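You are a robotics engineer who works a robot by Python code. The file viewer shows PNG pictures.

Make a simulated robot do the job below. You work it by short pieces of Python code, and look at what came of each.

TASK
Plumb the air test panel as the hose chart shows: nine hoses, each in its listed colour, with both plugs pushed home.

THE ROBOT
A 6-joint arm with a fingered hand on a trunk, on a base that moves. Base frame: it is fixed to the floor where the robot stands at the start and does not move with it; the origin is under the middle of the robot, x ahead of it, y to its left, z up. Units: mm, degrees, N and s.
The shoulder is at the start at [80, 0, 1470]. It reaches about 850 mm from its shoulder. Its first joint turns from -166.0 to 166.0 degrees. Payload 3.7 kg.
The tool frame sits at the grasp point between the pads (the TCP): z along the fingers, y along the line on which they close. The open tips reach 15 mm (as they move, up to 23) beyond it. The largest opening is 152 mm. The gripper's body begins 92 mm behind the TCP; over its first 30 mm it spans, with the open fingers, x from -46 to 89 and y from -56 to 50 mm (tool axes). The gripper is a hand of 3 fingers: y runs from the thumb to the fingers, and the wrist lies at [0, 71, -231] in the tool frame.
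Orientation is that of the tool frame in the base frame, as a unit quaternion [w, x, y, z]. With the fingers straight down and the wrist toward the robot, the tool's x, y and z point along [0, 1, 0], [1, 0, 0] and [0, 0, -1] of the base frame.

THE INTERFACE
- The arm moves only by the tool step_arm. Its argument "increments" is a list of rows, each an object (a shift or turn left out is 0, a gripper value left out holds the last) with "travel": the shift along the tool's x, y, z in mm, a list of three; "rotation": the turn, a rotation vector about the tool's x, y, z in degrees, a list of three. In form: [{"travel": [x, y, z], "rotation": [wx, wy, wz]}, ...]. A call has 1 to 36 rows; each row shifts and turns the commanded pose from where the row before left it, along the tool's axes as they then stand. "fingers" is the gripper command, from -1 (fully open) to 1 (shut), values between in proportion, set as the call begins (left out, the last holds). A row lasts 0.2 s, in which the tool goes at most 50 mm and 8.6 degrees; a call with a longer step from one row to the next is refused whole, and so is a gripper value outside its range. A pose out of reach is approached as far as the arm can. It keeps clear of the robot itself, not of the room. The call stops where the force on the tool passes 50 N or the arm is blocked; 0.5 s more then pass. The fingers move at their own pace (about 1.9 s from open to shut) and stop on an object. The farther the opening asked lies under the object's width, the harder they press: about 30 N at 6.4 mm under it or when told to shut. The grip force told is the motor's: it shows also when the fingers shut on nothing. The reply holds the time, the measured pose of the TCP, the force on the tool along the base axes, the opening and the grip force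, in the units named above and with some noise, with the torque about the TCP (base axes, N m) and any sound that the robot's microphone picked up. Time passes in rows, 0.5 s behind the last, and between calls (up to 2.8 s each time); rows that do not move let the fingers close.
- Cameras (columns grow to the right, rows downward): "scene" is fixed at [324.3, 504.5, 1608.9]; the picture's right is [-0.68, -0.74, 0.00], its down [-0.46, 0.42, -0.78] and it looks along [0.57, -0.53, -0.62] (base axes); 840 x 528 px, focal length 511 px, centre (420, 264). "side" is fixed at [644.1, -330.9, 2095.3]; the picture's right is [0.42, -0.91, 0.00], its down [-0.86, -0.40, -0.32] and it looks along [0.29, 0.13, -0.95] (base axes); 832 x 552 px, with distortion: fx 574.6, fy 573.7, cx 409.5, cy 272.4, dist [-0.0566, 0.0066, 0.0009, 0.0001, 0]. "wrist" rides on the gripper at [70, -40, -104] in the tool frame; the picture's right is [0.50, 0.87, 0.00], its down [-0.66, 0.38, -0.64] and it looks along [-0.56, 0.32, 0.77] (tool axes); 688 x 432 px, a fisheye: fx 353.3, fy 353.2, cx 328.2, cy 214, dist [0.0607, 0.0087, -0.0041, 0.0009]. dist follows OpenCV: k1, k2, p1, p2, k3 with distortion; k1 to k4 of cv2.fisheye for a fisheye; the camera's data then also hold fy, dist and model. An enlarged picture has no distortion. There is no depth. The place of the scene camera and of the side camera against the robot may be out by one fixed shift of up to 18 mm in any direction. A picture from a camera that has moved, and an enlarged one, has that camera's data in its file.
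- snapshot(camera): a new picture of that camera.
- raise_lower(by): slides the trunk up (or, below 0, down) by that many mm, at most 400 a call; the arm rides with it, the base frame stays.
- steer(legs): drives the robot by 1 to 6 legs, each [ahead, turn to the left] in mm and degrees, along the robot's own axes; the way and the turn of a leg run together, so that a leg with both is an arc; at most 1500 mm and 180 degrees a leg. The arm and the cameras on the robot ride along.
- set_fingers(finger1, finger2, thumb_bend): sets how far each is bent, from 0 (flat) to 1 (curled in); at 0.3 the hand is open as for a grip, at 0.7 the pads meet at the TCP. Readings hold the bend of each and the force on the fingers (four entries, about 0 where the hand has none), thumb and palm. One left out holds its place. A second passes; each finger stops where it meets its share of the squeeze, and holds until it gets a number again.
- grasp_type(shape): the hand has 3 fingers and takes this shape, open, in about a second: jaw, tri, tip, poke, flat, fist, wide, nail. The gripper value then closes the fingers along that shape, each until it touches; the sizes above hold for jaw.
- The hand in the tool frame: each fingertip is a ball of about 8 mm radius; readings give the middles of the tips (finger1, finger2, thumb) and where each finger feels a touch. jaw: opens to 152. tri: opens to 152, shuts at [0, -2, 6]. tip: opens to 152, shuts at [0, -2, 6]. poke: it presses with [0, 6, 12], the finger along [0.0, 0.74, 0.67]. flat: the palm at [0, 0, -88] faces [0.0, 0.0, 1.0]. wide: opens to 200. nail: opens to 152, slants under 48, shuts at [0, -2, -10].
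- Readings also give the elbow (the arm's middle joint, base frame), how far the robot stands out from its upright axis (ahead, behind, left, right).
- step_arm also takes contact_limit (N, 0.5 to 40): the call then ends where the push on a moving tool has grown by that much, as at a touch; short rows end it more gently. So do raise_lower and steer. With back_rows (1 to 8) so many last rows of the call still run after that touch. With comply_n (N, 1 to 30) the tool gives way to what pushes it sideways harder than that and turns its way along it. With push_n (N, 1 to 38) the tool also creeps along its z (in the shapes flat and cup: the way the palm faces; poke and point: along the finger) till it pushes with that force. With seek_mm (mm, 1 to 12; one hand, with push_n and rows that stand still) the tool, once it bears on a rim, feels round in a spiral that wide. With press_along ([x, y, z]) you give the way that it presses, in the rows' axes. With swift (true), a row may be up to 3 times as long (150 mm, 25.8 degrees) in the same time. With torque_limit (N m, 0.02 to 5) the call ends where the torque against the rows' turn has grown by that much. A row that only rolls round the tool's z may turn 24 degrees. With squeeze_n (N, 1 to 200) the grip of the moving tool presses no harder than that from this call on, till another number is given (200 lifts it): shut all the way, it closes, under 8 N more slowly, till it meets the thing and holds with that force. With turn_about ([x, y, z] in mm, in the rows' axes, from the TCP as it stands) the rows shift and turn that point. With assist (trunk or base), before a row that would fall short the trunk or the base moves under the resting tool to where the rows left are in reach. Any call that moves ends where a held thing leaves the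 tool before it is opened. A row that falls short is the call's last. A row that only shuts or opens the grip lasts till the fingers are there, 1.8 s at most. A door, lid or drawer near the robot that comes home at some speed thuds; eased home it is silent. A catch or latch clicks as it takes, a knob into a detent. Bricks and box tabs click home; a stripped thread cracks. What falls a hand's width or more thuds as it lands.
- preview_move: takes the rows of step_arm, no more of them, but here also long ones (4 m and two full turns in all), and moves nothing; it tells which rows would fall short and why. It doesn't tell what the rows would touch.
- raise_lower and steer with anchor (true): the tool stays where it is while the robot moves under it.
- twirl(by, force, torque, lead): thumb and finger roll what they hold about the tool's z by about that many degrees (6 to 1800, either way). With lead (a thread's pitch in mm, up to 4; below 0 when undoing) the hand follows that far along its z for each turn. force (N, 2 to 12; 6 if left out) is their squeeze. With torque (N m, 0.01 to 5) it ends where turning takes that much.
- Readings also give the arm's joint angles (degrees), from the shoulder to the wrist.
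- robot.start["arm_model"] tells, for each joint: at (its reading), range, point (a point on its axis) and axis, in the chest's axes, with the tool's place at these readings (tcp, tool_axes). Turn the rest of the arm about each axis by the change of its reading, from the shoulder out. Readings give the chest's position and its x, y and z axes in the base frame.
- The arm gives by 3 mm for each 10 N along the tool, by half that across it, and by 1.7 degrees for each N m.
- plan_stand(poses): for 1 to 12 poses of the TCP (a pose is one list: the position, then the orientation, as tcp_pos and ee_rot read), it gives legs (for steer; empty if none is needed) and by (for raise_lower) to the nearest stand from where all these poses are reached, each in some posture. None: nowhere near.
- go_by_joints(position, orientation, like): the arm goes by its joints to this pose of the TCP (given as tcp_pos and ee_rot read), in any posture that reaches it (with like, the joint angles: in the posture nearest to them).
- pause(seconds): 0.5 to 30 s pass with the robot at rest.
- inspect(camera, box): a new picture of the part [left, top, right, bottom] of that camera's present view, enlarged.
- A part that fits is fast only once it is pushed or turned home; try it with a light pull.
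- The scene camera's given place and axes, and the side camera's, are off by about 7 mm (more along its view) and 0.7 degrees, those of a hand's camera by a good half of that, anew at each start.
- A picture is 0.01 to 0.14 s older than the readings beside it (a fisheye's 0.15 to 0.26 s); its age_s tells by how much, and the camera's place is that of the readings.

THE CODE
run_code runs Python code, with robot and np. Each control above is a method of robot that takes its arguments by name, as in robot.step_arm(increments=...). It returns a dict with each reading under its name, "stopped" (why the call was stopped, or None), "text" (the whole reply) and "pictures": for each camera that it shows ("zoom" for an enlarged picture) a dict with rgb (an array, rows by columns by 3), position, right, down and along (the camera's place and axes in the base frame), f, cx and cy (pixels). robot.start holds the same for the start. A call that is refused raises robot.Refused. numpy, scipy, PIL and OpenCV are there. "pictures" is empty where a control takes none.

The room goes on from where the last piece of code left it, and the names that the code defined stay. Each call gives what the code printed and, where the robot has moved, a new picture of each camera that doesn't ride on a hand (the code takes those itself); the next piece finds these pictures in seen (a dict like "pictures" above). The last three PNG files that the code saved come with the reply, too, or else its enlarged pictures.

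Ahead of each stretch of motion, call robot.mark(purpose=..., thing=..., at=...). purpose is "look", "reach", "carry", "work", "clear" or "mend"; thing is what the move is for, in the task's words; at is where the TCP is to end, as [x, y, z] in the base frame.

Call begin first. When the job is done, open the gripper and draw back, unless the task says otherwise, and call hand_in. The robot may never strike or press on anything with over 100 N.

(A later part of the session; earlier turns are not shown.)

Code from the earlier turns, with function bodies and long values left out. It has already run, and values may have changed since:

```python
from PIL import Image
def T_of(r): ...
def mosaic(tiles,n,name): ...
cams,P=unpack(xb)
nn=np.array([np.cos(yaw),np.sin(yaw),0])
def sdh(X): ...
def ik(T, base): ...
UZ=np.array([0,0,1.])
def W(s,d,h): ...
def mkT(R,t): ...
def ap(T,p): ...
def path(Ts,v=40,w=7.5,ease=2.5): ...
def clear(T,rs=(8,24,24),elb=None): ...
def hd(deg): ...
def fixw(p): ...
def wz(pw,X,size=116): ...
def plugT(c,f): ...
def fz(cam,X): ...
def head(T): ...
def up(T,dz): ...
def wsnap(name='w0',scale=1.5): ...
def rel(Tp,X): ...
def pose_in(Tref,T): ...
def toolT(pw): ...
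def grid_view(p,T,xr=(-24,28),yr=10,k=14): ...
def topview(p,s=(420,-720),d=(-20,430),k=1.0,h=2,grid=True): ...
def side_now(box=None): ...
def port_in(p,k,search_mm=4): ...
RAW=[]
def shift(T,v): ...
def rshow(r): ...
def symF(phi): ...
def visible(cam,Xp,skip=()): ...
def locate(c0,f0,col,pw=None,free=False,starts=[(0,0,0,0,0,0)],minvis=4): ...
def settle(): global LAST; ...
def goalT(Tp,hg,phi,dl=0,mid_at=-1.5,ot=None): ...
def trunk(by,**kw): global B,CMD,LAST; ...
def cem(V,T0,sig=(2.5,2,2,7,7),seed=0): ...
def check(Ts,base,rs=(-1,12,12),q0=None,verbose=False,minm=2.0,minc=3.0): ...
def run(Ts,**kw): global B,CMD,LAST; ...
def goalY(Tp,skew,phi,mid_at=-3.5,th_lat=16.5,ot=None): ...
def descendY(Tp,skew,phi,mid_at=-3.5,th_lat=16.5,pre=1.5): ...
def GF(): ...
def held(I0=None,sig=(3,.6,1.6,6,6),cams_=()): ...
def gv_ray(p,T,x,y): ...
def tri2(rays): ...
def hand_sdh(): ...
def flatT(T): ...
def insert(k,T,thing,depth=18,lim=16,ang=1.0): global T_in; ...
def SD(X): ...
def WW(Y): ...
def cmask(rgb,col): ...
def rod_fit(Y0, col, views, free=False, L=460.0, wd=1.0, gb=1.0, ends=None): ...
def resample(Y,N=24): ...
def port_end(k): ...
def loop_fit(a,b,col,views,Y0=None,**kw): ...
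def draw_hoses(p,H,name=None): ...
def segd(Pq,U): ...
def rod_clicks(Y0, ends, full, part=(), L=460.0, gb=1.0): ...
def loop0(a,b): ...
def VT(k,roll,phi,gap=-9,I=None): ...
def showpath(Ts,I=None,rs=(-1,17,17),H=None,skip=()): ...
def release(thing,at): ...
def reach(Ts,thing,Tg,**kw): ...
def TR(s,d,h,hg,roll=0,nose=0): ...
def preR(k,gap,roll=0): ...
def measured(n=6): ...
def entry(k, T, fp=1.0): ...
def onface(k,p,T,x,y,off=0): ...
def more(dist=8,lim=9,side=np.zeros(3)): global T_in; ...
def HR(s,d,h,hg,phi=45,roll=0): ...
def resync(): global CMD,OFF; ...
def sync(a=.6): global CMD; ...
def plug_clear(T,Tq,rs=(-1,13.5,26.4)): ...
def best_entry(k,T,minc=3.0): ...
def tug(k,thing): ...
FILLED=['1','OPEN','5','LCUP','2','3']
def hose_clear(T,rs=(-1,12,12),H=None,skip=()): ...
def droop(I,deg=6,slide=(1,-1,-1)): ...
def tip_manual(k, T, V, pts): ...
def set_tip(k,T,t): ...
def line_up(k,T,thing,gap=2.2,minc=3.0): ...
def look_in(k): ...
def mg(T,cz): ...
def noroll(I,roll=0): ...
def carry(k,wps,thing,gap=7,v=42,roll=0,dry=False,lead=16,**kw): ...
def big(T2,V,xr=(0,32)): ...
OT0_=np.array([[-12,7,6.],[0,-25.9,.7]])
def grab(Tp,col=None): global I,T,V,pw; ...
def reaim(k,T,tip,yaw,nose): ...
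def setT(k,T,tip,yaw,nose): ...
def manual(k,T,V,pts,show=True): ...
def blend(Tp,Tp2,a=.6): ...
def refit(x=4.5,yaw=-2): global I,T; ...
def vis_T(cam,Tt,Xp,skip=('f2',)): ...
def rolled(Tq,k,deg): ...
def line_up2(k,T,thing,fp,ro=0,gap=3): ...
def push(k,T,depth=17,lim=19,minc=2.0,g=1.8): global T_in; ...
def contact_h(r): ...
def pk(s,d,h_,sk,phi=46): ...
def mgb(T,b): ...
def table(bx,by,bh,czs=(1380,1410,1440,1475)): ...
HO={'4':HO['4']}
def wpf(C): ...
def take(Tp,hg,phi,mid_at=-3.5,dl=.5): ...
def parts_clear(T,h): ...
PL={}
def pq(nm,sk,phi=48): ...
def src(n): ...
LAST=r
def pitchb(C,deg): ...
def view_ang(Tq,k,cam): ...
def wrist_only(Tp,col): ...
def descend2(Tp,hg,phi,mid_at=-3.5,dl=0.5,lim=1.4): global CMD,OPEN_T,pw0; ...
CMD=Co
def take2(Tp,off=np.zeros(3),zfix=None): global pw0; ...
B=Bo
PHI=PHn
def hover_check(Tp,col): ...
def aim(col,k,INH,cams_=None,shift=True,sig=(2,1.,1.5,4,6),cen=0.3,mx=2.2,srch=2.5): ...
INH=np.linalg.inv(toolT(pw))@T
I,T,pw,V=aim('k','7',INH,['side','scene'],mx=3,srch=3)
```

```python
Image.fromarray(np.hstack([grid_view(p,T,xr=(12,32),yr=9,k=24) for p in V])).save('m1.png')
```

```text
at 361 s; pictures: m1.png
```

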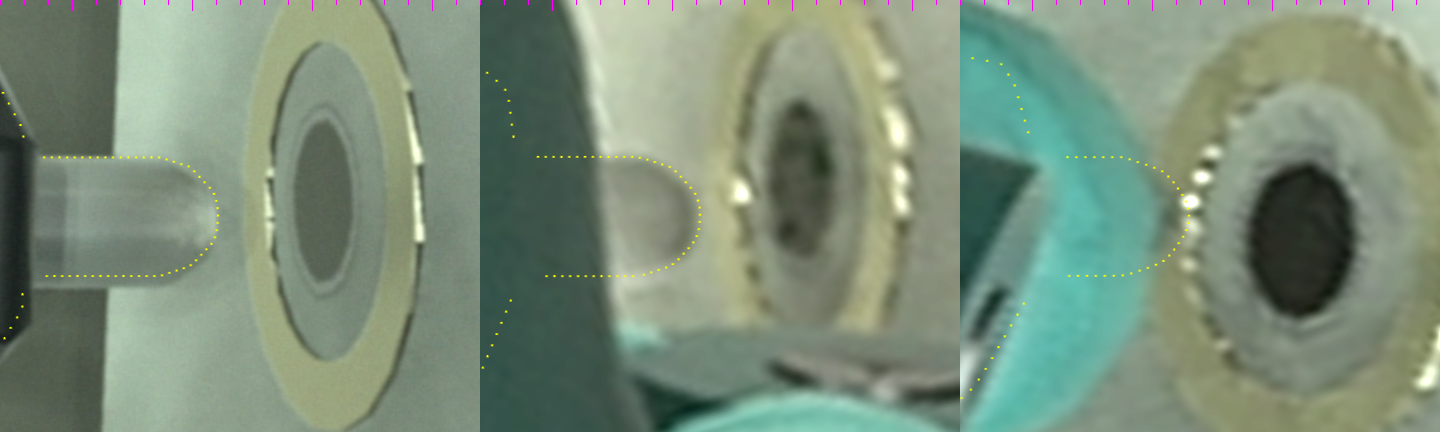

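```python
T=setT('7',T,[-3.5,-1.25,-2.55],-0.9,-2.2); INH=np.linalg.inv(toolT(pw))@T
line_up('7',T,'the black plug',gap=2.2); settle(); I,T,pw,V=aim('k','7',INH,['side','scene'],mx=3,srch=3)
Image.fromarray(np.hstack([grid_view(p,T,xr=(12,32),yr=9,k=24) for p in V])).save('m1.png')
```

```text
pitch err -1.7 yaw err 1.7 side shift 0.0
fp 1 ((6.9, 'f1'), 'solen') margin 20.1 {'P8': (9, 'f2')}
stop:  | F(n,l,z) [-0.34 -0.26  0.3 ] | grip 21.5 20.5 | tips [[-10.5, 6.0, 5.1], [-0.5, -11.8, 4.9]] | ['touch: [-, [-10.5, 1.0, 8.8], [-4.8, -9.8, 10.5]]']
 port off [-0.81 -0.53]; port off [ 0.06 -0.03]; port off [-0.19 -0.1 ];['side', 'scene']
   [17.0, 15.1, 17.8] to port: pos [-23.08  -0.03   0.74] yaw -0.2 pitch(nose down) -1.2  TIP [-2.09 -0.09  1.19]
   [16.8, 15.2, 17.8] to port: pos [-23.09   0.     0.75] yaw -0.2 pitch(nose down) -1.2  TIP [-2.09 -0.07  1.18]
 in pinch pos [ 5.99 -1.09 -8.44] yaw 0.3 pitch(nose down) -10.5
at 362 s; pictures: scene, side, m1.png
```

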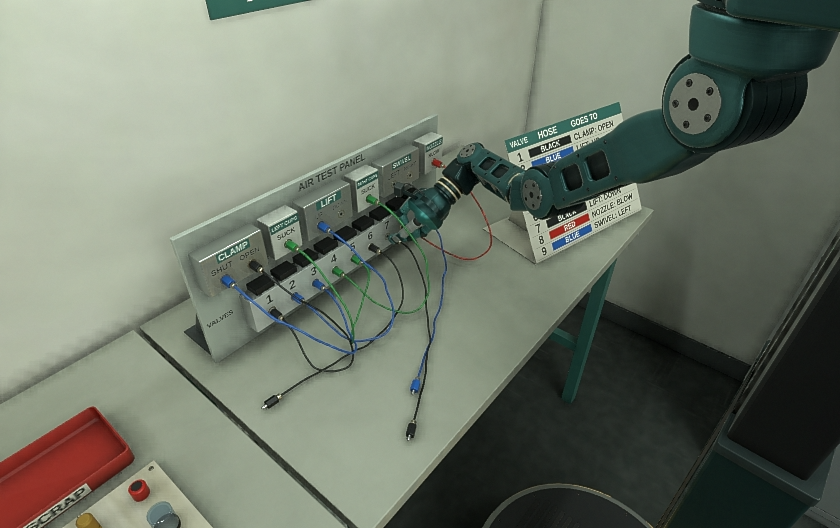

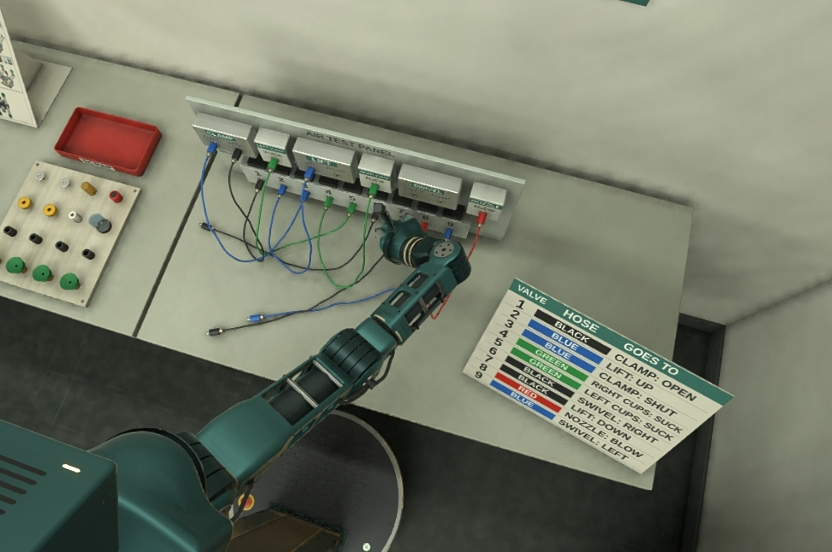

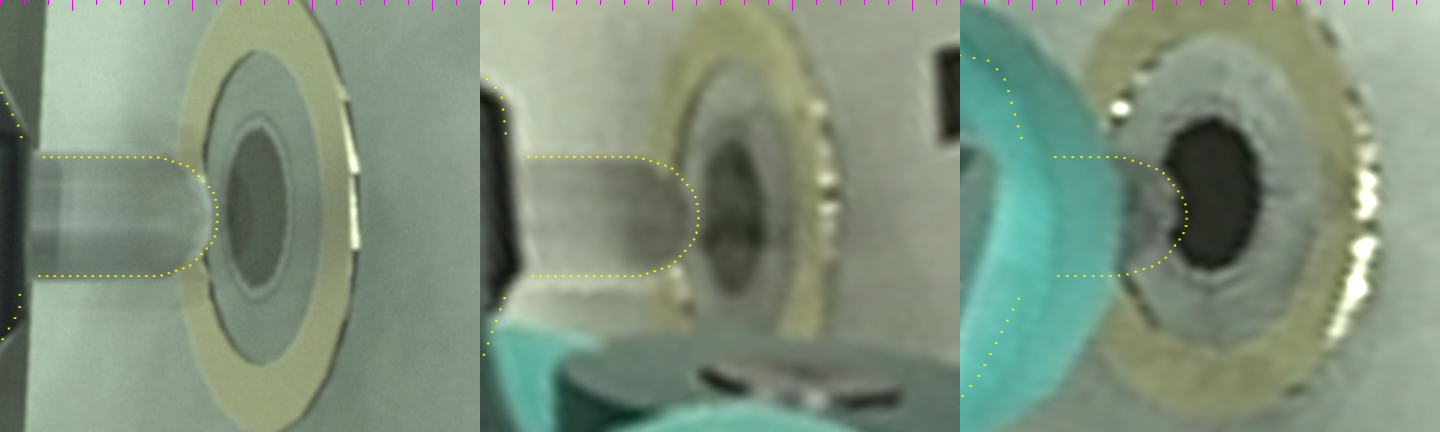

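```python
T=setT('7',T,[-2.1,-0.15,0.9],-0.2,0.6); ok=push('7',T,depth=17,lim=19,minc=3.0); print(ok); look_in('7')
```

```text
pitch err 0.6 yaw err 0.0 side shift 0.0
fp 1 ((4.6, 'f1'), 'solen') margin 20.3 {'P8': (9, 'f2')}
stop:  | F(n,l,z) [-10.85   1.84   1.1 ] | grip 20.9 21.8 | tips [[-11.1, 6.0, 5.0], [-0.2, -11.5, 4.5]] | ['touch: [-, [-9.2, 1.4, 9.4], [-4.0, -8.9, 9.7]]', 'heard: snap']
f1 force 0.0 tip depth by TCP 10.4
True
at 365 s; pictures: scene, side, m1.png
```

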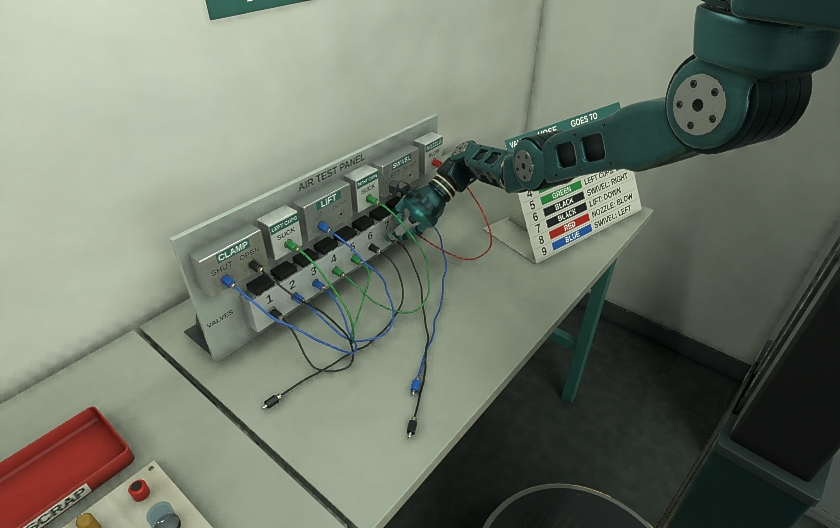

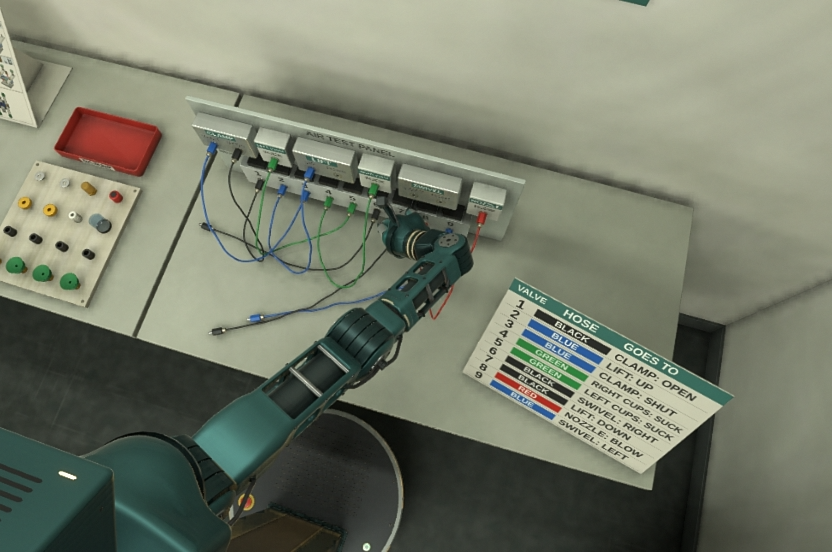

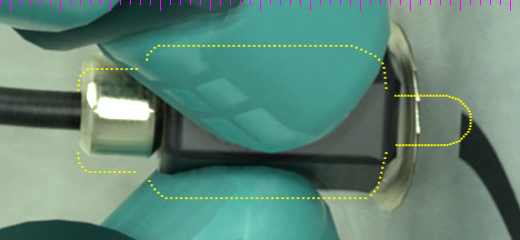

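```python
ok=tug('7','the black plug'); rshow(LAST); look_in('7'); FILLED.append('7')
ps_=side_now(); Image.fromarray(topview(ps_,s=(420,-330),k=1.6)).save('s0.png')
```

```text
pull 4.7 N, moved -1.3 []
holds True
stop:  | F(n,l,z) [ 4.48 -0.43 -2.4 ] | grip 22.9 21.5 | tips [[-11.1, 6.0, 5.0], [-0.2, -11.5, 4.5]] | ['mean force: [4.57, 1.0, -2.65]', 'touch: [-, [-10.0, 0.6, 10.5], [-4.2, -8.4, 10.7]]']
at 366 s; pictures: scene, side, m1.png, s0.png
```

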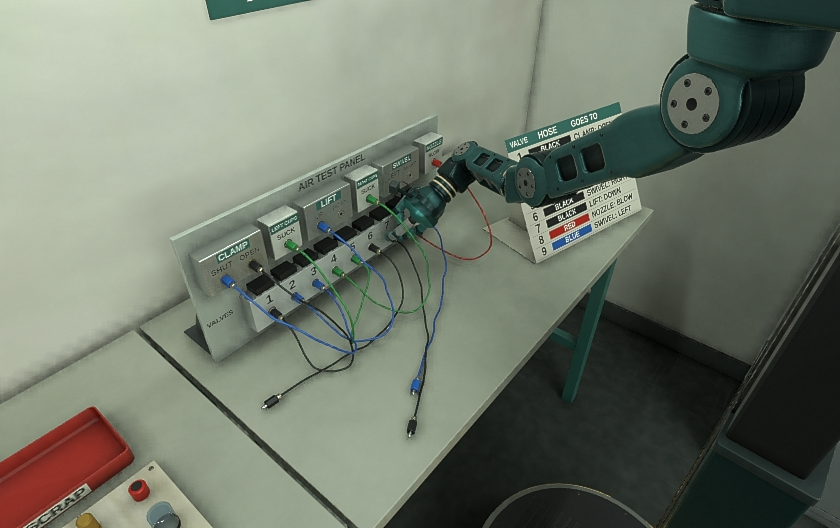

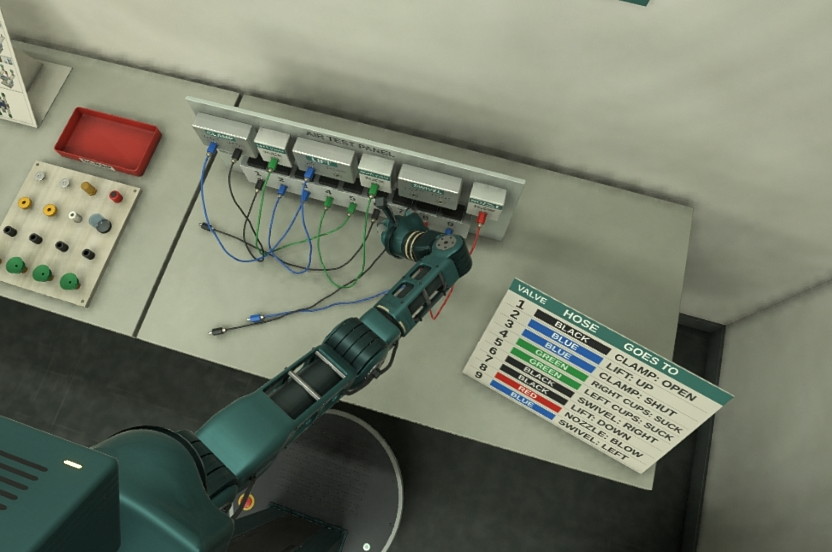

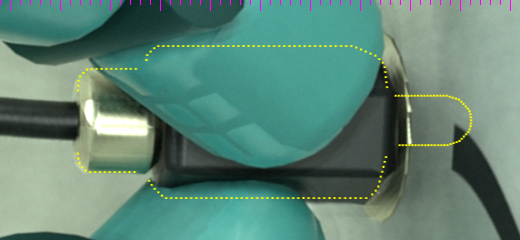

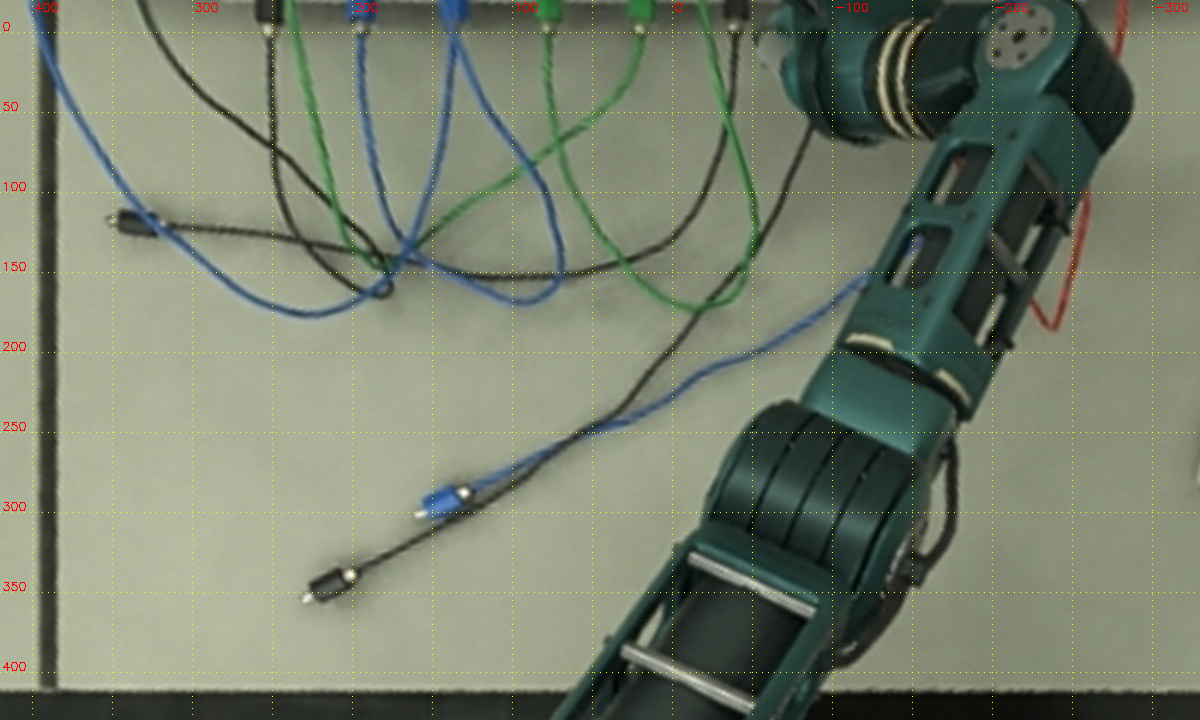

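```python
Ta,ov=locate(W(213,346,7),hd(117),'k'); PL['k1L']=flatT(Ta)
Tb_,ov2=locate(W(141,294,7),hd(115),'b'); PL['b1L']=flatT(Tb_); mosaic(ov+ov2,4,'m1')
Bo=B; INH7=INH.copy(); PH7=PHI
B=(Bo[0],Bo[1],Bo[2],1474)
for nm in('k1L','b1L'):
  for ph in(47,52):
    for sk in(-15,-25,-30,-35):
        Tg=goalT(PL[nm],head(PL[nm])+sk,ph,mid_at=-3.5,ot=OT0_); r_=ik(Tg,B); print(nm,ph,sk,mg(Tg,1474),mg(up(Tg,14),1474),r_[0][0].round(0) if r_ else None,plug_clear(Tg,PL['b1L']) if nm=='k1L' else '')
HO['2']=loop0('2','UP')[0]
PHI=50; INH=droop(symF(50)@mkT(np.eye(3),[3.5,0,-2.2]),8,(1.5,-.9,-2))
for k in('DOWN','LEFT','RIGHT'):
  for ro in(-40,-32,-25,-18,-10,0,10):
    Tq=preR(k,-9,ro); T3=preR(k,3,ro)
    if not ik(Tq,B): continue
    c=clear(Tq,(-1,12,12),ik(Tq,B)[0][2])
    print(k,ro,mg(Tq,B[3]),mg(preR(k,25,ro),B[3]),min((v,n) for n,v in c.items()),{n:v for n,v in hose_clear(Tq).items() if v[0]<12},'side',vis_T('side',T3,P[k]-3*nn),view_ang(T3,k,'side'),'scene',vis_T('scene',T3,P[k]-3*nn),view_ang(T3,k,'scene'))
B=Bo; INH=INH7; PHI=PH7
```

```text
plug at [211.   346.21   6.46] heading 117.7 roll,pitch [-1.51 -0.52] ['side', 'scene'] [110, 101] [0.18, 0.13]
plug at [140.29 294.73   6.54] heading 116.3 roll,pitch [-2.5  -1.05] ['side', 'scene'] [107, 91] [0.21, 0.14]
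k1L 47 -15 7 3 [ -21.   14.   61.   25. -108.  -38.] (19.4, 'f2')
k1L 47 -25 9 6 [ -20.    9.   68.   30. -106.  -28.] (11.9, 'f2')
k1L 47 -30 10 7 [ -20.    6.   72.   32. -104.  -24.] (9.4, 'f2')
k1L 47 -35 12 10 [ -20.    4.   75.   34. -102.  -19.] (8.1, 'f2')
k1L 52 -15 8 5 [ -19.   15.   57.   27. -106.  -43.] (15.9, 'f2')
k1L 52 -25 10 7 [ -17.    9.   65.   32. -104.  -34.] (7.9, 'f2')
k1L 52 -30 12 9 [ -17.    6.   69.   34. -103.  -30.] (5.3, 'f2')
k1L 52 -35 14 11 [ -17.    4.   72.   36. -100.  -25.] (4.1, 'f2')
b1L 47 -15 7 2 [  -9.   21.   50.   18. -108.  -49.] 
b1L 47 -25 6 3 [  -7.   16.   59.   23. -108.  -40.] 
b1L 47 -30 7 3 [  -6.   13.   63.   26. -108.  -36.] 
b1L 47 -35 8 5 [  -6.   10.   67.   28. -107.  -31.] 
b1L 52 -15 9 5 [  -6.   24.   43.   20. -105.  -55.] 
b1L 52 -25 8 4 [  -5.   17.   54.   26. -106.  -46.] 
b1L 52 -30 8 5 [  -4.   14.   59.   28. -106.  -41.] 
b1L 52 -35 9 6 [  -3.   11.   63.   31. -105.  -37.] 
DOWN -40 21 16 ((6.9, 'f1'), 'upper') {'2': (-7, 'th', 413)} side (27.8, 'th') 87 scene (-26.0, 'palm') 25
DOWN -32 20 16 ((6.9, 'f1'), 'upper') {'2': (-8, 'th', 420), 'PUP': (10, 'th')} side (26.9, 'th') 79 scene (-11.9, 'palm') 17
DOWN -25 20 16 ((7.0, 'f1'), 'upper') {'2': (-7, 'th', 433), 'PUP': (9, 'th')} side (25.9, 'th') 72 scene (-4.8, 'palm') 10
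DOWN -18 20 16 ((7.1, 'f2'), 'upper') {'2': (-4, 'th', 433), 'PUP': (8, 'th')} side (22.8, 'f1') 65 scene (-0.1, 'palm') 3
DOWN -10 20 17 ((7.1, 'f2'), 'upper') {'2': (3, 'th', 433), 'PUP': (9, 'th')} side (11.6, 'wrist') 57 scene (5.3, 'th') 5
DOWN 0 21 18 ((7.1, 'f2'), 'upper') {'2': (11, 'th', 446)} side (-0.3, 'wrist') 47 scene (5.8, 'th') 15
DOWN 10 23 20 ((7.1, 'f2'), 'upper') {} side (-3.7, 'f1') 37 scene (5.6, 'th') 25
LEFT -40 20 16 ((6.9, 'f1'), 'upper') {'4': (7, 'th', 420)} side (26.7, 'th') 78 scene (-7.7, 'palm') 18
LEFT -32 18 14 ((6.9, 'f1'), 'upper') {'4': (7, 'th', 420)} side (25.5, 'th') 70 scene (-8.6, 'cam') 10
LEFT -25 16 12 ((7.0, 'f1'), 'upper') {'4': (8, 'th', 426)} side (21.4, 'f1') 63 scene (-2.7, 'cam') 3
LEFT -18 15 11 ((7.1, 'f2'), 'upper') {} side (8.1, 'wrist') 56 scene (7.7, 'th') 4
LEFT -10 14 10 ((7.1, 'f2'), 'upper') {} side (-3.2, 'wrist') 48 scene (7.9, 'th') 12
LEFT 0 14 9 ((7.1, 'f2'), 'upper') {} side (-1.9, 'f1') 38 scene (8.9, 'th') 22
LEFT 10 14 9 ((7.1, 'f2'), 'upper') {} side (-8.6, 'f1') 28 scene (8.6, 'th') 32
RIGHT -40 21 17 ((6.9, 'f1'), 'upper') {} side (26.2, 'th') 75 scene (-7.4, 'palm') 16
RIGHT -32 18 14 ((6.9, 'f1'), 'upper') {} side (24.6, 'f1') 67 scene (-12.2, 'cam') 8
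RIGHT -25 16 12 ((7.0, 'f1'), 'upper') {} side (18.2, 'wrist') 60 scene (-0.6, 'cam') 1
RIGHT -18 15 10 ((7.1, 'f2'), 'upper') {} side (1.5, 'wrist') 53 scene (8.5, 'th') 6
RIGHT -10 14 9 ((7.1, 'f2'), 'upper') {} side (-3.0, 'wrist') 45 scene (8.8, 'th') 14
RIGHT 0 13 8 ((7.1, 'f2'), 'upper') {} side (-5.3, 'f1') 35 scene (9.7, 'th') 24
RIGHT 10 13 8 ((7.1, 'f2'), 'upper') {} side (-4.7, 'f1') 25 scene (9.7, 'th') 34
at 366 s; pictures: m1.png
```

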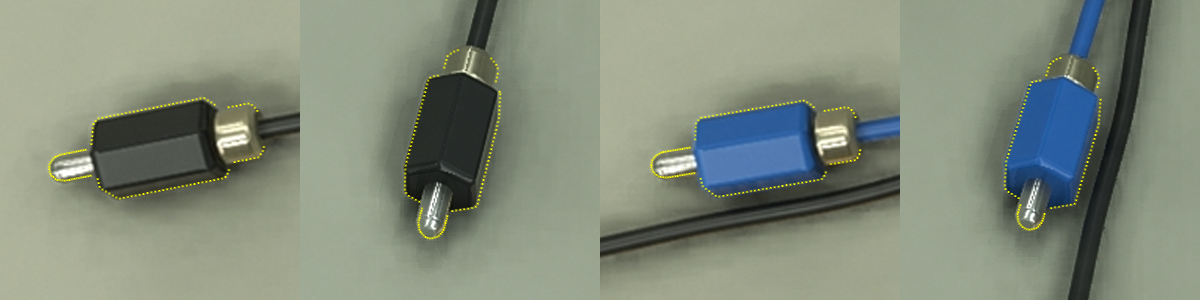

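```python
C0=T_of(LAST); Tq=C0@symF(PHI); u=Tq[:3,2]; print(sdh(Tq[:3,3]),head(Tq))
Tp=PL['k1L']; hg=head(Tp)-23; PHn=49
Tg=goalT(Tp,hg,PHn,dl=0.7,mid_at=-3.5,ot=OT0_)
wp=[C0,shift(C0,u*13-nn*8),HR(-143,76,100,-3,48,20),HR(-160,140,95,6,50,2)]
Ts=path(wp); showpath(Ts); check(Ts,B,(-1,17,17))
Bo=B; B=(Bo[0],Bo[1],Bo[2],1474)
wp2=[wp[-1],HR(-125,205,80,28,52,-18),HR(-20,268,64,60,52,-26),HR(120,322,46,85,50,-17),up(Tg,14)]
Ts2=path([t for t in wp2]); showpath(Ts2); check(Ts2,B,(-1,17,17)); B=Bo
```

```text
[-111.18   16.46   83.03] 2.7467680429552637
[-113.   19.   89.] 3 m 20 ((8.3, 'f1'), 'solen') {'8': (12, 'f2', 6), 'P8': (10, 'f2'), 'P7': (2, 'f2')}
[-123.   33.   98.] 2 m 17 ((25.4, 'f2'), 'manif') {'8': (14, 'f2', 13)}
[-135.   57.  100.] -2 m 17 ((48.9, 'f2'), 'manif') {'4': (13, 'th', 353)}
[-147.   88.  100.] -3 m 16 ((79.1, 'wrist'), 'chart') {'4': (14, 'th', 326)}
[-154.  111.   98.] -1 m 13 ((83.9, 'f2'), 'table') {}
[-158.  128.   97.] 3 m 10 ((84.9, 'f2'), 'table') {}
[-160.  137.   95.] 5 m 9 ((85.1, 'f2'), 'table') {}
[-160.  140.   95.] 6 m 8 ((84.9, 'f2'), 'table') {}
OK rows 8 margin (8.6, 7, [32.0, 13.0, 93.0, 46.0, -106.0, 18.0]) jump 14.4 {'manif': (10.9, 'f2', 0), 'solen': (8.3, 'f1', 0), 'upper': (20.6, 'f1', 0)}
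[-159.  143.   94.] 7 m 17 ((84.5, 'f2'), 'table') {}
[-156.  152.   92.] 10 m 17 ((83.2, 'f2'), 'table') {}
[-149.  167.   89.] 15 m 16 ((76.7, 'th'), 'table') {}
[-141.  183.   85.] 21 m 16 ((70.2, 'th'), 'table') {}
[-130.  198.   82.] 27 m 16 ((64.1, 'th'), 'table') {}
[-116.  214.   78.] 33 m 16 ((58.7, 'th'), 'table') {}
[-98. 228.  75.] 40 m 15 ((54.0, 'th'), 'table') {}
[-77. 240.  71.] 47 m 15 ((49.0, 'th'), 'table') {}
[-52. 253.  68.] 55 m 14 ((44.6, 'th'), 'table') {}
[-22. 267.  64.] 62 m 12 ((40.2, 'th'), 'table') {}
[ 12. 283.  60.] 69 m 11 ((36.7, 'th'), 'table') {}
[ 47. 298.  56.] 76 m 11 ((34.7, 'th'), 'table') {}
[ 83. 311.  52.] 81 m 11 ((32.1, 'th'), 'table') {}
[120. 322.  46.] 86 m 10 ((29.0, 'th'), 'table') {}
[156. 331.  39.] 89 m 8 ((25.3, 'th'), 'table') {}
[187. 337.  31.] 92 m 6 ((21.7, 'th'), 'table') {}
[205. 339.  27.] 94 m 6 ((17.8, 'f2'), 'table') {}
[211. 340.  26.] 95 m 6 ((16.0, 'f2'), 'table') {}
OK rows 18 margin (6.1, 17, [-19.0, 9.0, 71.0, 30.0, -109.0, -31.0]) jump 8.6 {'table': (16.0, 'f2', 17)}
at 366 s; pictures: none, as the robot has not moved
```

```python
release('the black plug in valve 7',wp[-1]); sync(); print(LAST['bend'])
wp[0]=CMD; wp[1]=shift(CMD,u*13-nn*8); Ts=path(wp); assert check(Ts,B,(-1,17,17)); r=run(Ts); rshow(r)
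robot.mark(purpose='reach',thing='black hose from valve 7, free plug',at=[float(a) for a in Tg[:3,3]])
r=trunk(62,anchor=True); rshow(r); print(B); resync(); assert not r['stopped']
if np.linalg.norm(T_of(LAST)[:3,3]-CMD[:3,3])>4: sync()
PHI=PHn; wp2[0]=CMD; Ts=path(wp2); reach(Ts+Ts[-1:],'black hose from valve 7, free plug',Tg); print(LAST['bend']); resync()
Tw,o=hover_check(Tp,'k')
```

```text
stop:  | F(n,l,z) [ 0.04 -0.41 -0.4 ] | grip 0.8 0.0 | tips [[-13.0, 7.1, 7.5], [0.0, -26.3, 0.2]] | ['mean force: [1.42, -0.02, -0.86]', 'touch: [-, [-11.0, 0.9, 9.0], -]']
sync [-0.7 -2.7  1. ] [-0.1 -0.2 -0.5] F [ 0.1 -0.4 -0.4]
[1.0, 0.66, 0.58]
OK rows 8 margin (8.6, 7, [32.0, 13.0, 93.0, 46.0, -106.0, 18.0]) jump 13.6 {'manif': (14.9, 'f2', 0), 'solen': (11.8, 'f1', 0), 'upper': (24.0, 'f1', 0)}
stop:  | F(n,l,z) [-0.89 -0.58 -0.8 ] | grip 0.1 0.1 | tips [[-12.4, 6.4, 5.9], [0.0, -26.3, 0.2]] | []
stop:  | F(n,l,z) [-0.62  1.3   0.7 ] | grip 0.0 0.0 | tips [[-12.4, 6.4, 5.9], [0.0, -26.3, 0.2]] | []
(415.4, -119.0, np.float64(5.675816252942677), 1471.9)
offset [ 5.1 -1.2 -0.8] [0.1 0.1 0. ]
sync [ 5.1 -1.2 -0.8] [0.1 0.1 0. ] F [-0.8  1.2  0.7]
OK rows 19 margin (5.7, 16, [-18.0, 8.0, 73.0, 30.0, -109.0, -31.0]) jump 8.6 {'table': (16.0, 'f2', 17)}
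stop:  | F(n,l,z) [0.86 0.38 0.9 ] | grip 0.0 0.0 | tips [[-12.4, 6.4, 5.9], [0.0, -26.3, 0.2]] | []
[1.0, 0.67, 0.58]
offset [-1.4  1.8  2.3] [ 0.  -0.3 -0. ]
wrist only [211.92 346.23   6.94] 117.6 tool(cam)-tool(read) [-0.4 -0.6  1. ] tool(cam)-CMD [1.4 0.8 3.3]
read/fixed [[-4.7, -16.2, 20.6], [1.4, 18.7, 20.0]] mid [-1.6  1.2 20.3]
cam/wrist [[-6.0, -16.2, 21.1], [-0.1, 18.8, 20.5]] mid [-3.1  1.3 20.8]
cmd/fixed [[-6.9, -16.5, 18.3], [-0.8, 18.4, 17.8]] mid [-3.8  0.9 18.1]
at 374 s; pictures: scene, side, m1.png
```

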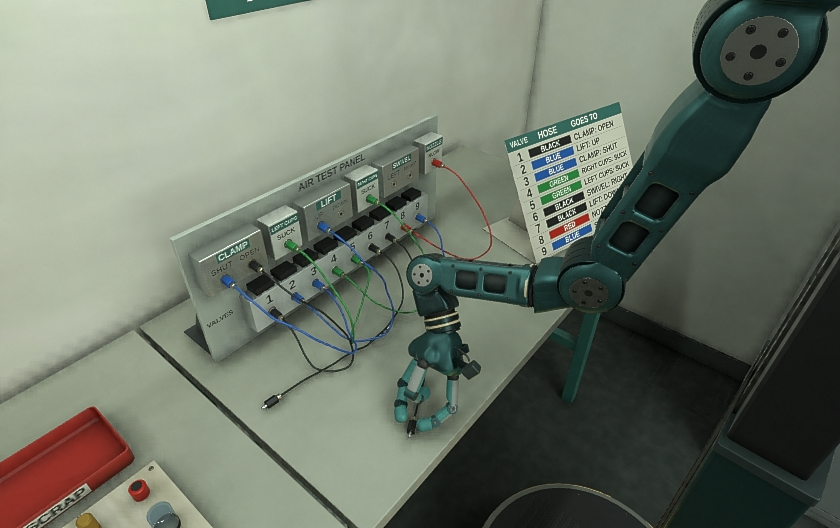

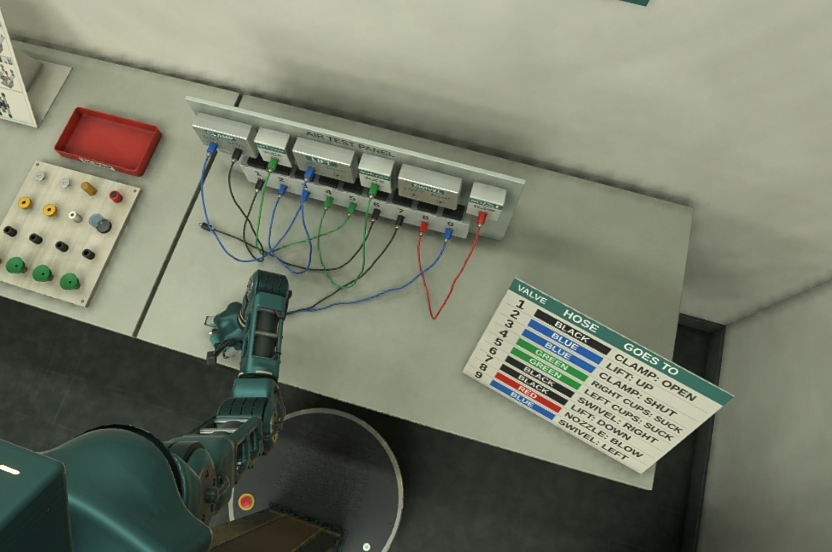

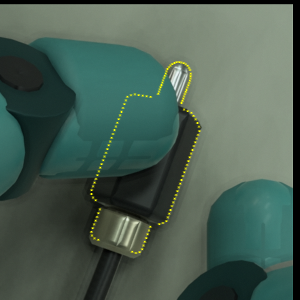

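```python
f_=hd(head(Tp)); take2(Tp,-np.cross(UZ,f_)*0.3-f_*2.4)
```

```text
OK rows 7 margin (6.4, 0, [-19.0, 10.0, 69.0, 30.0, -109.0, -31.0]) jump 1.3 {'table': (0.8, 'th', 6)}
STOPPED stopped in row 10: the force on the tool changed by as much as was asked; the commanded pose now lies on the row's line, as far along as the tool got
stop: stopped in row 10: the force on the tool changed by as much  | F(n,l,z) [-0.52 -0.13 -1.3 ] | grip 0.2 0.0 | tips [[-12.4, 6.4, 5.9], [0.4, -24.4, -2.3]] | []
tips at plug [[-6.1, -17.2, 4.3], [-1.5, 16.8, 6.3]] [1.0, 0.67, 0.57] below goal -1.2
stop:  | F(n,l,z) [-1.58 -0.48  7.1 ] | grip 23.6 22.5 | tips [[-9.8, 5.8, 5.1], [0.0, -12.7, 5.0]] | ['mean force: [-0.34, -0.79, 3.62]', 'touch: [-, [-9.3, 1.3, 7.8], [-3.4, -10.7, 7.7]]']
[1.0, 0.69, 0.68] [[ -4.2 -15.    7.9]
 [  3.4   4.5   7.3]]
held [22.4] pos [ 1.19  0.91 -6.61] yaw 1.9 pitch(nose down) -0.1 roll 1.4 | tips [[-1.6, -11.2, 6.9], [-0.9, 9.7, 6.4]] | at [214.29 341.95   9.87] 98.4
at 378 s; pictures: scene, side, m1.png
```

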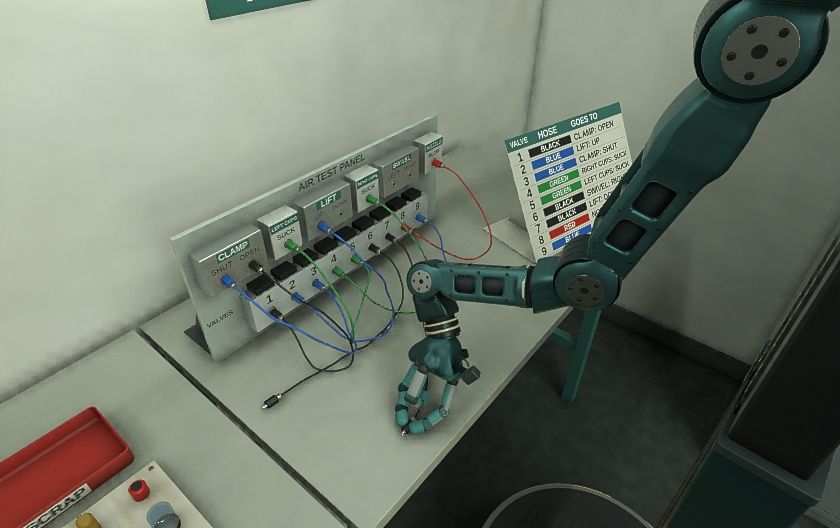

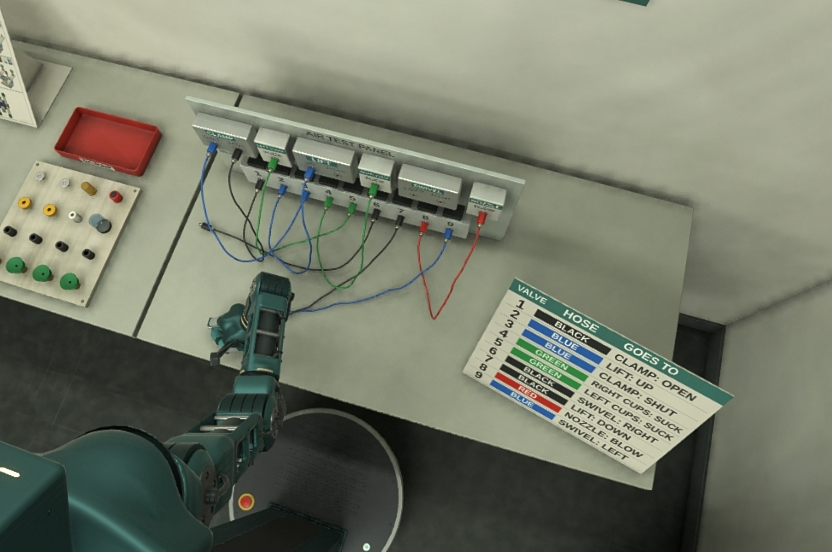

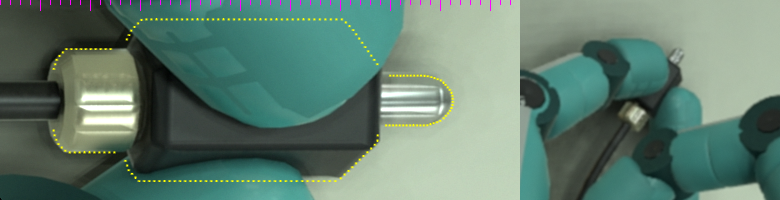

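```python
INH=droop(I,8,(1.3,-1.0,-1.7))
wps=[shift(CMD,UZ*11),TR(175,325,48,88,-17),TR(85,268,108,57,-33),TR(22,180,172,24,-28),TR(14,98,200,4,-15)]
Ts=carry('DOWN',wps,'black hose plug to LIFT DOWN',roll=-11,dry=True)
```

```text
OK rows 20 margin (4.1, 8, [-16.0, -16.0, 120.0, 13.0, -92.0, 3.0]) jump 10.6 {'upper': (22.3, 'f1', 19), 'table': (12.1, 'f2', 0)}
[216. 340.  13.] 98 m 7 ((12.1, 'f2'), 'table') {}
[210. 338.  27.] 97 m 5 ((26.8, 'f2'), 'table') {}
[196. 333.  36.] 94 m 6 ((34.0, 'th'), 'table') {}
[182. 328.  44.] 90 m 9 ((39.6, 'th'), 'table') {}
[164. 320.  56.] 85 m 11 ((49.4, 'th'), 'table') {}
[145. 310.  68.] 79 m 9 ((59.3, 'th'), 'table') {}
[126. 299.  80.] 73 m 6 ((68.6, 'th'), 'table') {}
[108. 287.  91.] 66 m 4 ((77.1, 'th'), 'table') {}
[ 90. 272. 104.] 59 m 4 ((87.2, 'th'), 'table') {}
[ 71. 255. 120.] 52 m 5 ((101.6, 'th'), 'table') {}
[ 54. 237. 135.] 44 m 7 ((117.2, 'th'), 'table') {}
[ 39. 219. 149.] 37 m 11 ((132.9, 'th'), 'table') {}
[ 27. 199. 162.] 30 m 11 ((148.1, 'th'), 'table') {}
[ 21. 176. 174.] 23 m 9 ((162.5, 'th'), 'table') {}
[ 19. 154. 184.] 16 m 8 ((146.3, 'f2'), 'upper') {}
[ 17. 131. 193.] 10 m 8 ((124.4, 'f2'), 'upper') {}
[ 14. 101. 200.] 4 m 10 ((95.1, 'f2'), 'upper') {}
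[ 20.  61. 200.] 1 m 16 ((54.3, 'f1'), 'upper') {'2': (13, 'th', 400)}
[ 22.  37. 200.] 0 m 18 ((30.2, 'f1'), 'upper') {'2': (8, 'th', 426)}
[ 22.  28. 200.] 0 m 19 ((22.3, 'f1'), 'upper') {'2': (6, 'th', 426)}
[ 22.  12. 200.] 0 m 21 ((6.6, 'f2'), 'upper') {'2': (4, 'th', 440), 'PUP': (7, 'th')}
at 378 s; pictures: none.png
```

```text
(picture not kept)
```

```python
wps=[shift(CMD,UZ*11),TR(175,323,48,88,-17),TR(88,262,108,58,-31),TR(22,178,172,24,-28),TR(14,98,200,4,-15)]
carry('DOWN',wps,'black hose plug to LIFT DOWN',roll=-11); settle()
I,T,pw,V=aim('k','DOWN',INH,['side'],mx=3,srch=3)
```

```text
OK rows 20 margin (5.3, 1, [-19.0, 6.0, 78.0, 30.0, -110.0, -28.0]) jump 10.5 {'upper': (22.3, 'f1', 19), 'table': (12.0, 'f2', 0)}
stop:  | F(n,l,z) [ 0.1  -0.01 -0.1 ] | grip 20.5 20.1 | tips [[-11.1, 6.6, 4.7], [1.2, -11.4, 4.9]] | ['touch: [-, [-10.1, 1.2, 9.0], [-3.9, -8.2, 9.6]]']
 port off [-0.45  1.2 ]; port off [0.05 0.06];['side']
   [19.5, 21.2] to port: pos [-27.9   -0.08  -0.13] yaw -4.0 pitch(nose down) -0.5 r TIP [-6.95 -1.53  0.06]
   [19.4, 21.2] to port: pos [-27.91  -0.07  -0.13] yaw -3.9 pitch(nose down) -0.5 r TIP [-6.96 -1.5   0.05]
 in pinch pos [ 2.95  0.47 -8.81] yaw 2.9 pitch(nose down) -7.8
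at 383 s; pictures: scene, side, m1.png
```

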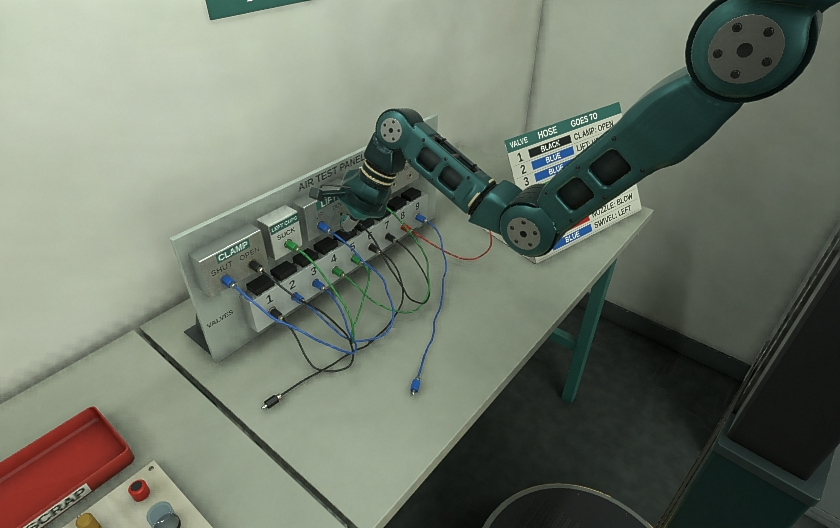

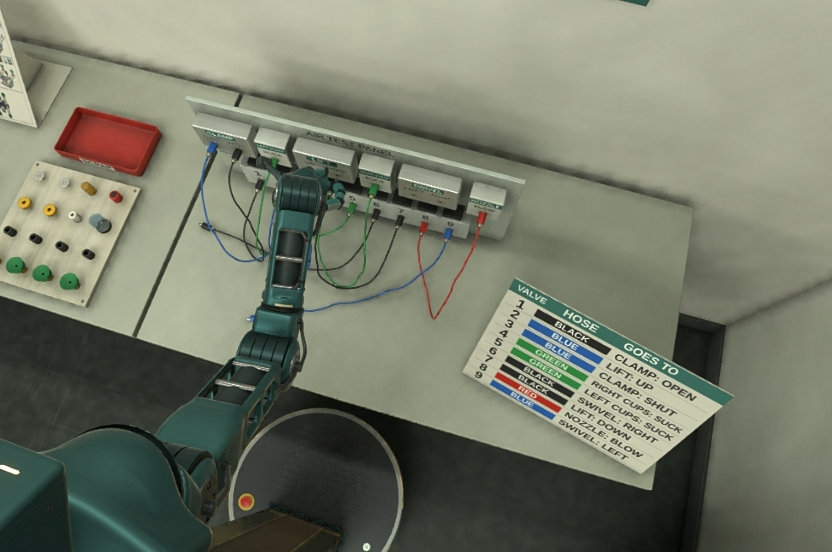

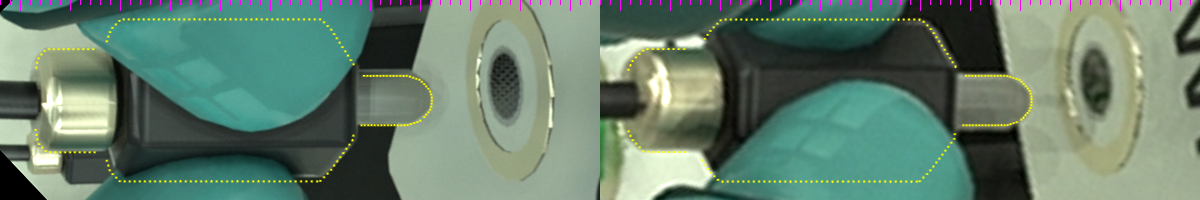

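```python
INH=I; line_up('DOWN',T,'the black plug',gap=3); settle(); I,T,pw,V=aim('k','DOWN',INH,['side'],mx=3,srch=3)
```

```text
pitch err -0.1 yaw err 4.0 side shift 0.0
fp 1 ((4.1, 'f2'), 'upper') margin 17.9 {'2': (6, 'th', 440)}
stop:  | F(n,l,z) [ 0.06 -0.31 -0.3 ] | grip 20.6 20.1 | tips [[-11.1, 6.6, 4.7], [1.2, -11.4, 4.9]] | ['touch: [-, [-10.0, 1.1, 8.5], [-3.9, -10.2, 9.6]]']
 port off [-0.69  2.09]; port off [0.18 0.09];['side']
   [17.7, 18.4] to port: pos [-24.05  -0.72  -2.32] yaw -0.2 pitch(nose down) 0.4 r TIP [-3.05 -0.79 -2.46]
   [17.7, 18.5] to port: pos [-24.13  -0.6   -2.18] yaw -0.5 pitch(nose down) 0.4 r TIP [-3.13 -0.77 -2.33]
 in pinch pos [ 3.36  1.54 -8.22] yaw 2.8 pitch(nose down) -7.6
at 384 s; pictures: scene, side, m1.png
```

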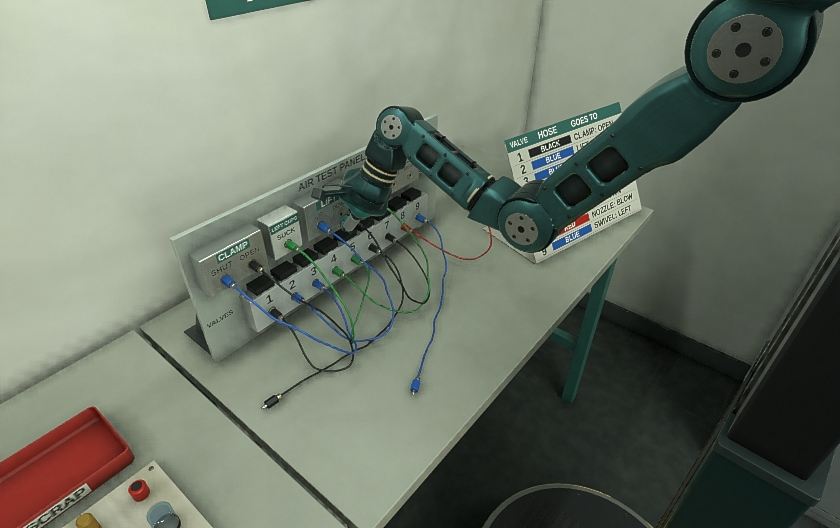

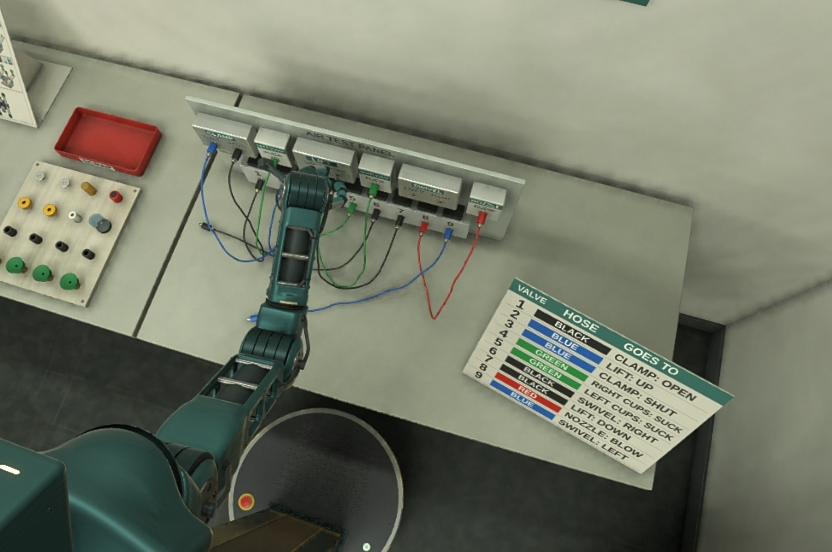

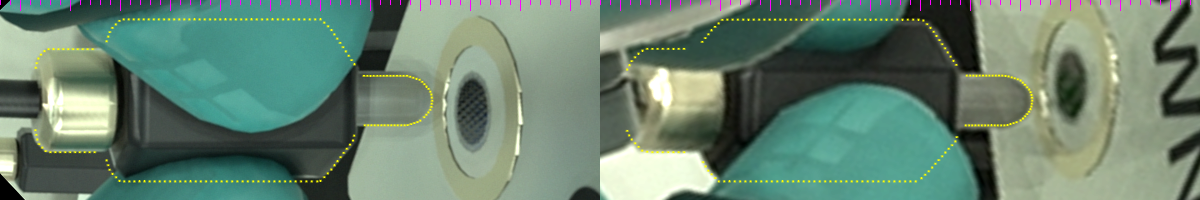

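```python
T=setT('DOWN',T,[-3.1,-0.7,-2.3],-0.3,-0.2); INH=I
line_up('DOWN',T,'the black plug',gap=2.2); settle(); I,T,pw,V=aim('k','DOWN',INH,['side'],mx=3,srch=3)
Image.fromarray(np.hstack([grid_view(p,T,xr=(12,32),yr=9,k=24) for p in V])).save('m1.png')
```

```text
pitch err -0.2 yaw err 0.3 side shift 0.0
fp 1 ((4.0, 'f2'), 'upper') margin 18.2 {'2': (5, 'th', 440), 'PUP': (9, 'th')}
stop:  | F(n,l,z) [-0.44 -0.24  0.6 ] | grip 20.6 20.1 | tips [[-11.1, 6.6, 4.7], [1.2, -11.4, 4.9]] | ['touch: [-, [-10.3, 0.6, 9.3], [-5.1, -9.3, 10.1]]']
 port off [-1.23  1.42]; port off [0.12 0.83];['side']
   [17.3, 19.0] to port: pos [-21.92  -0.49   0.57] yaw 0.1 pitch(nose down) 0.7 r TIP [-0.92 -0.45  0.3 ]
   [17.5, 18.8] to port: pos [-21.94  -0.48   0.57] yaw 0.1 pitch(nose down) 0.8 r TIP [-0.94 -0.45  0.28]
 in pinch pos [ 4.6   0.55 -8.37] yaw 3.4 pitch(nose down) -7.3
at 385 s; pictures: scene, side, m1.png
```

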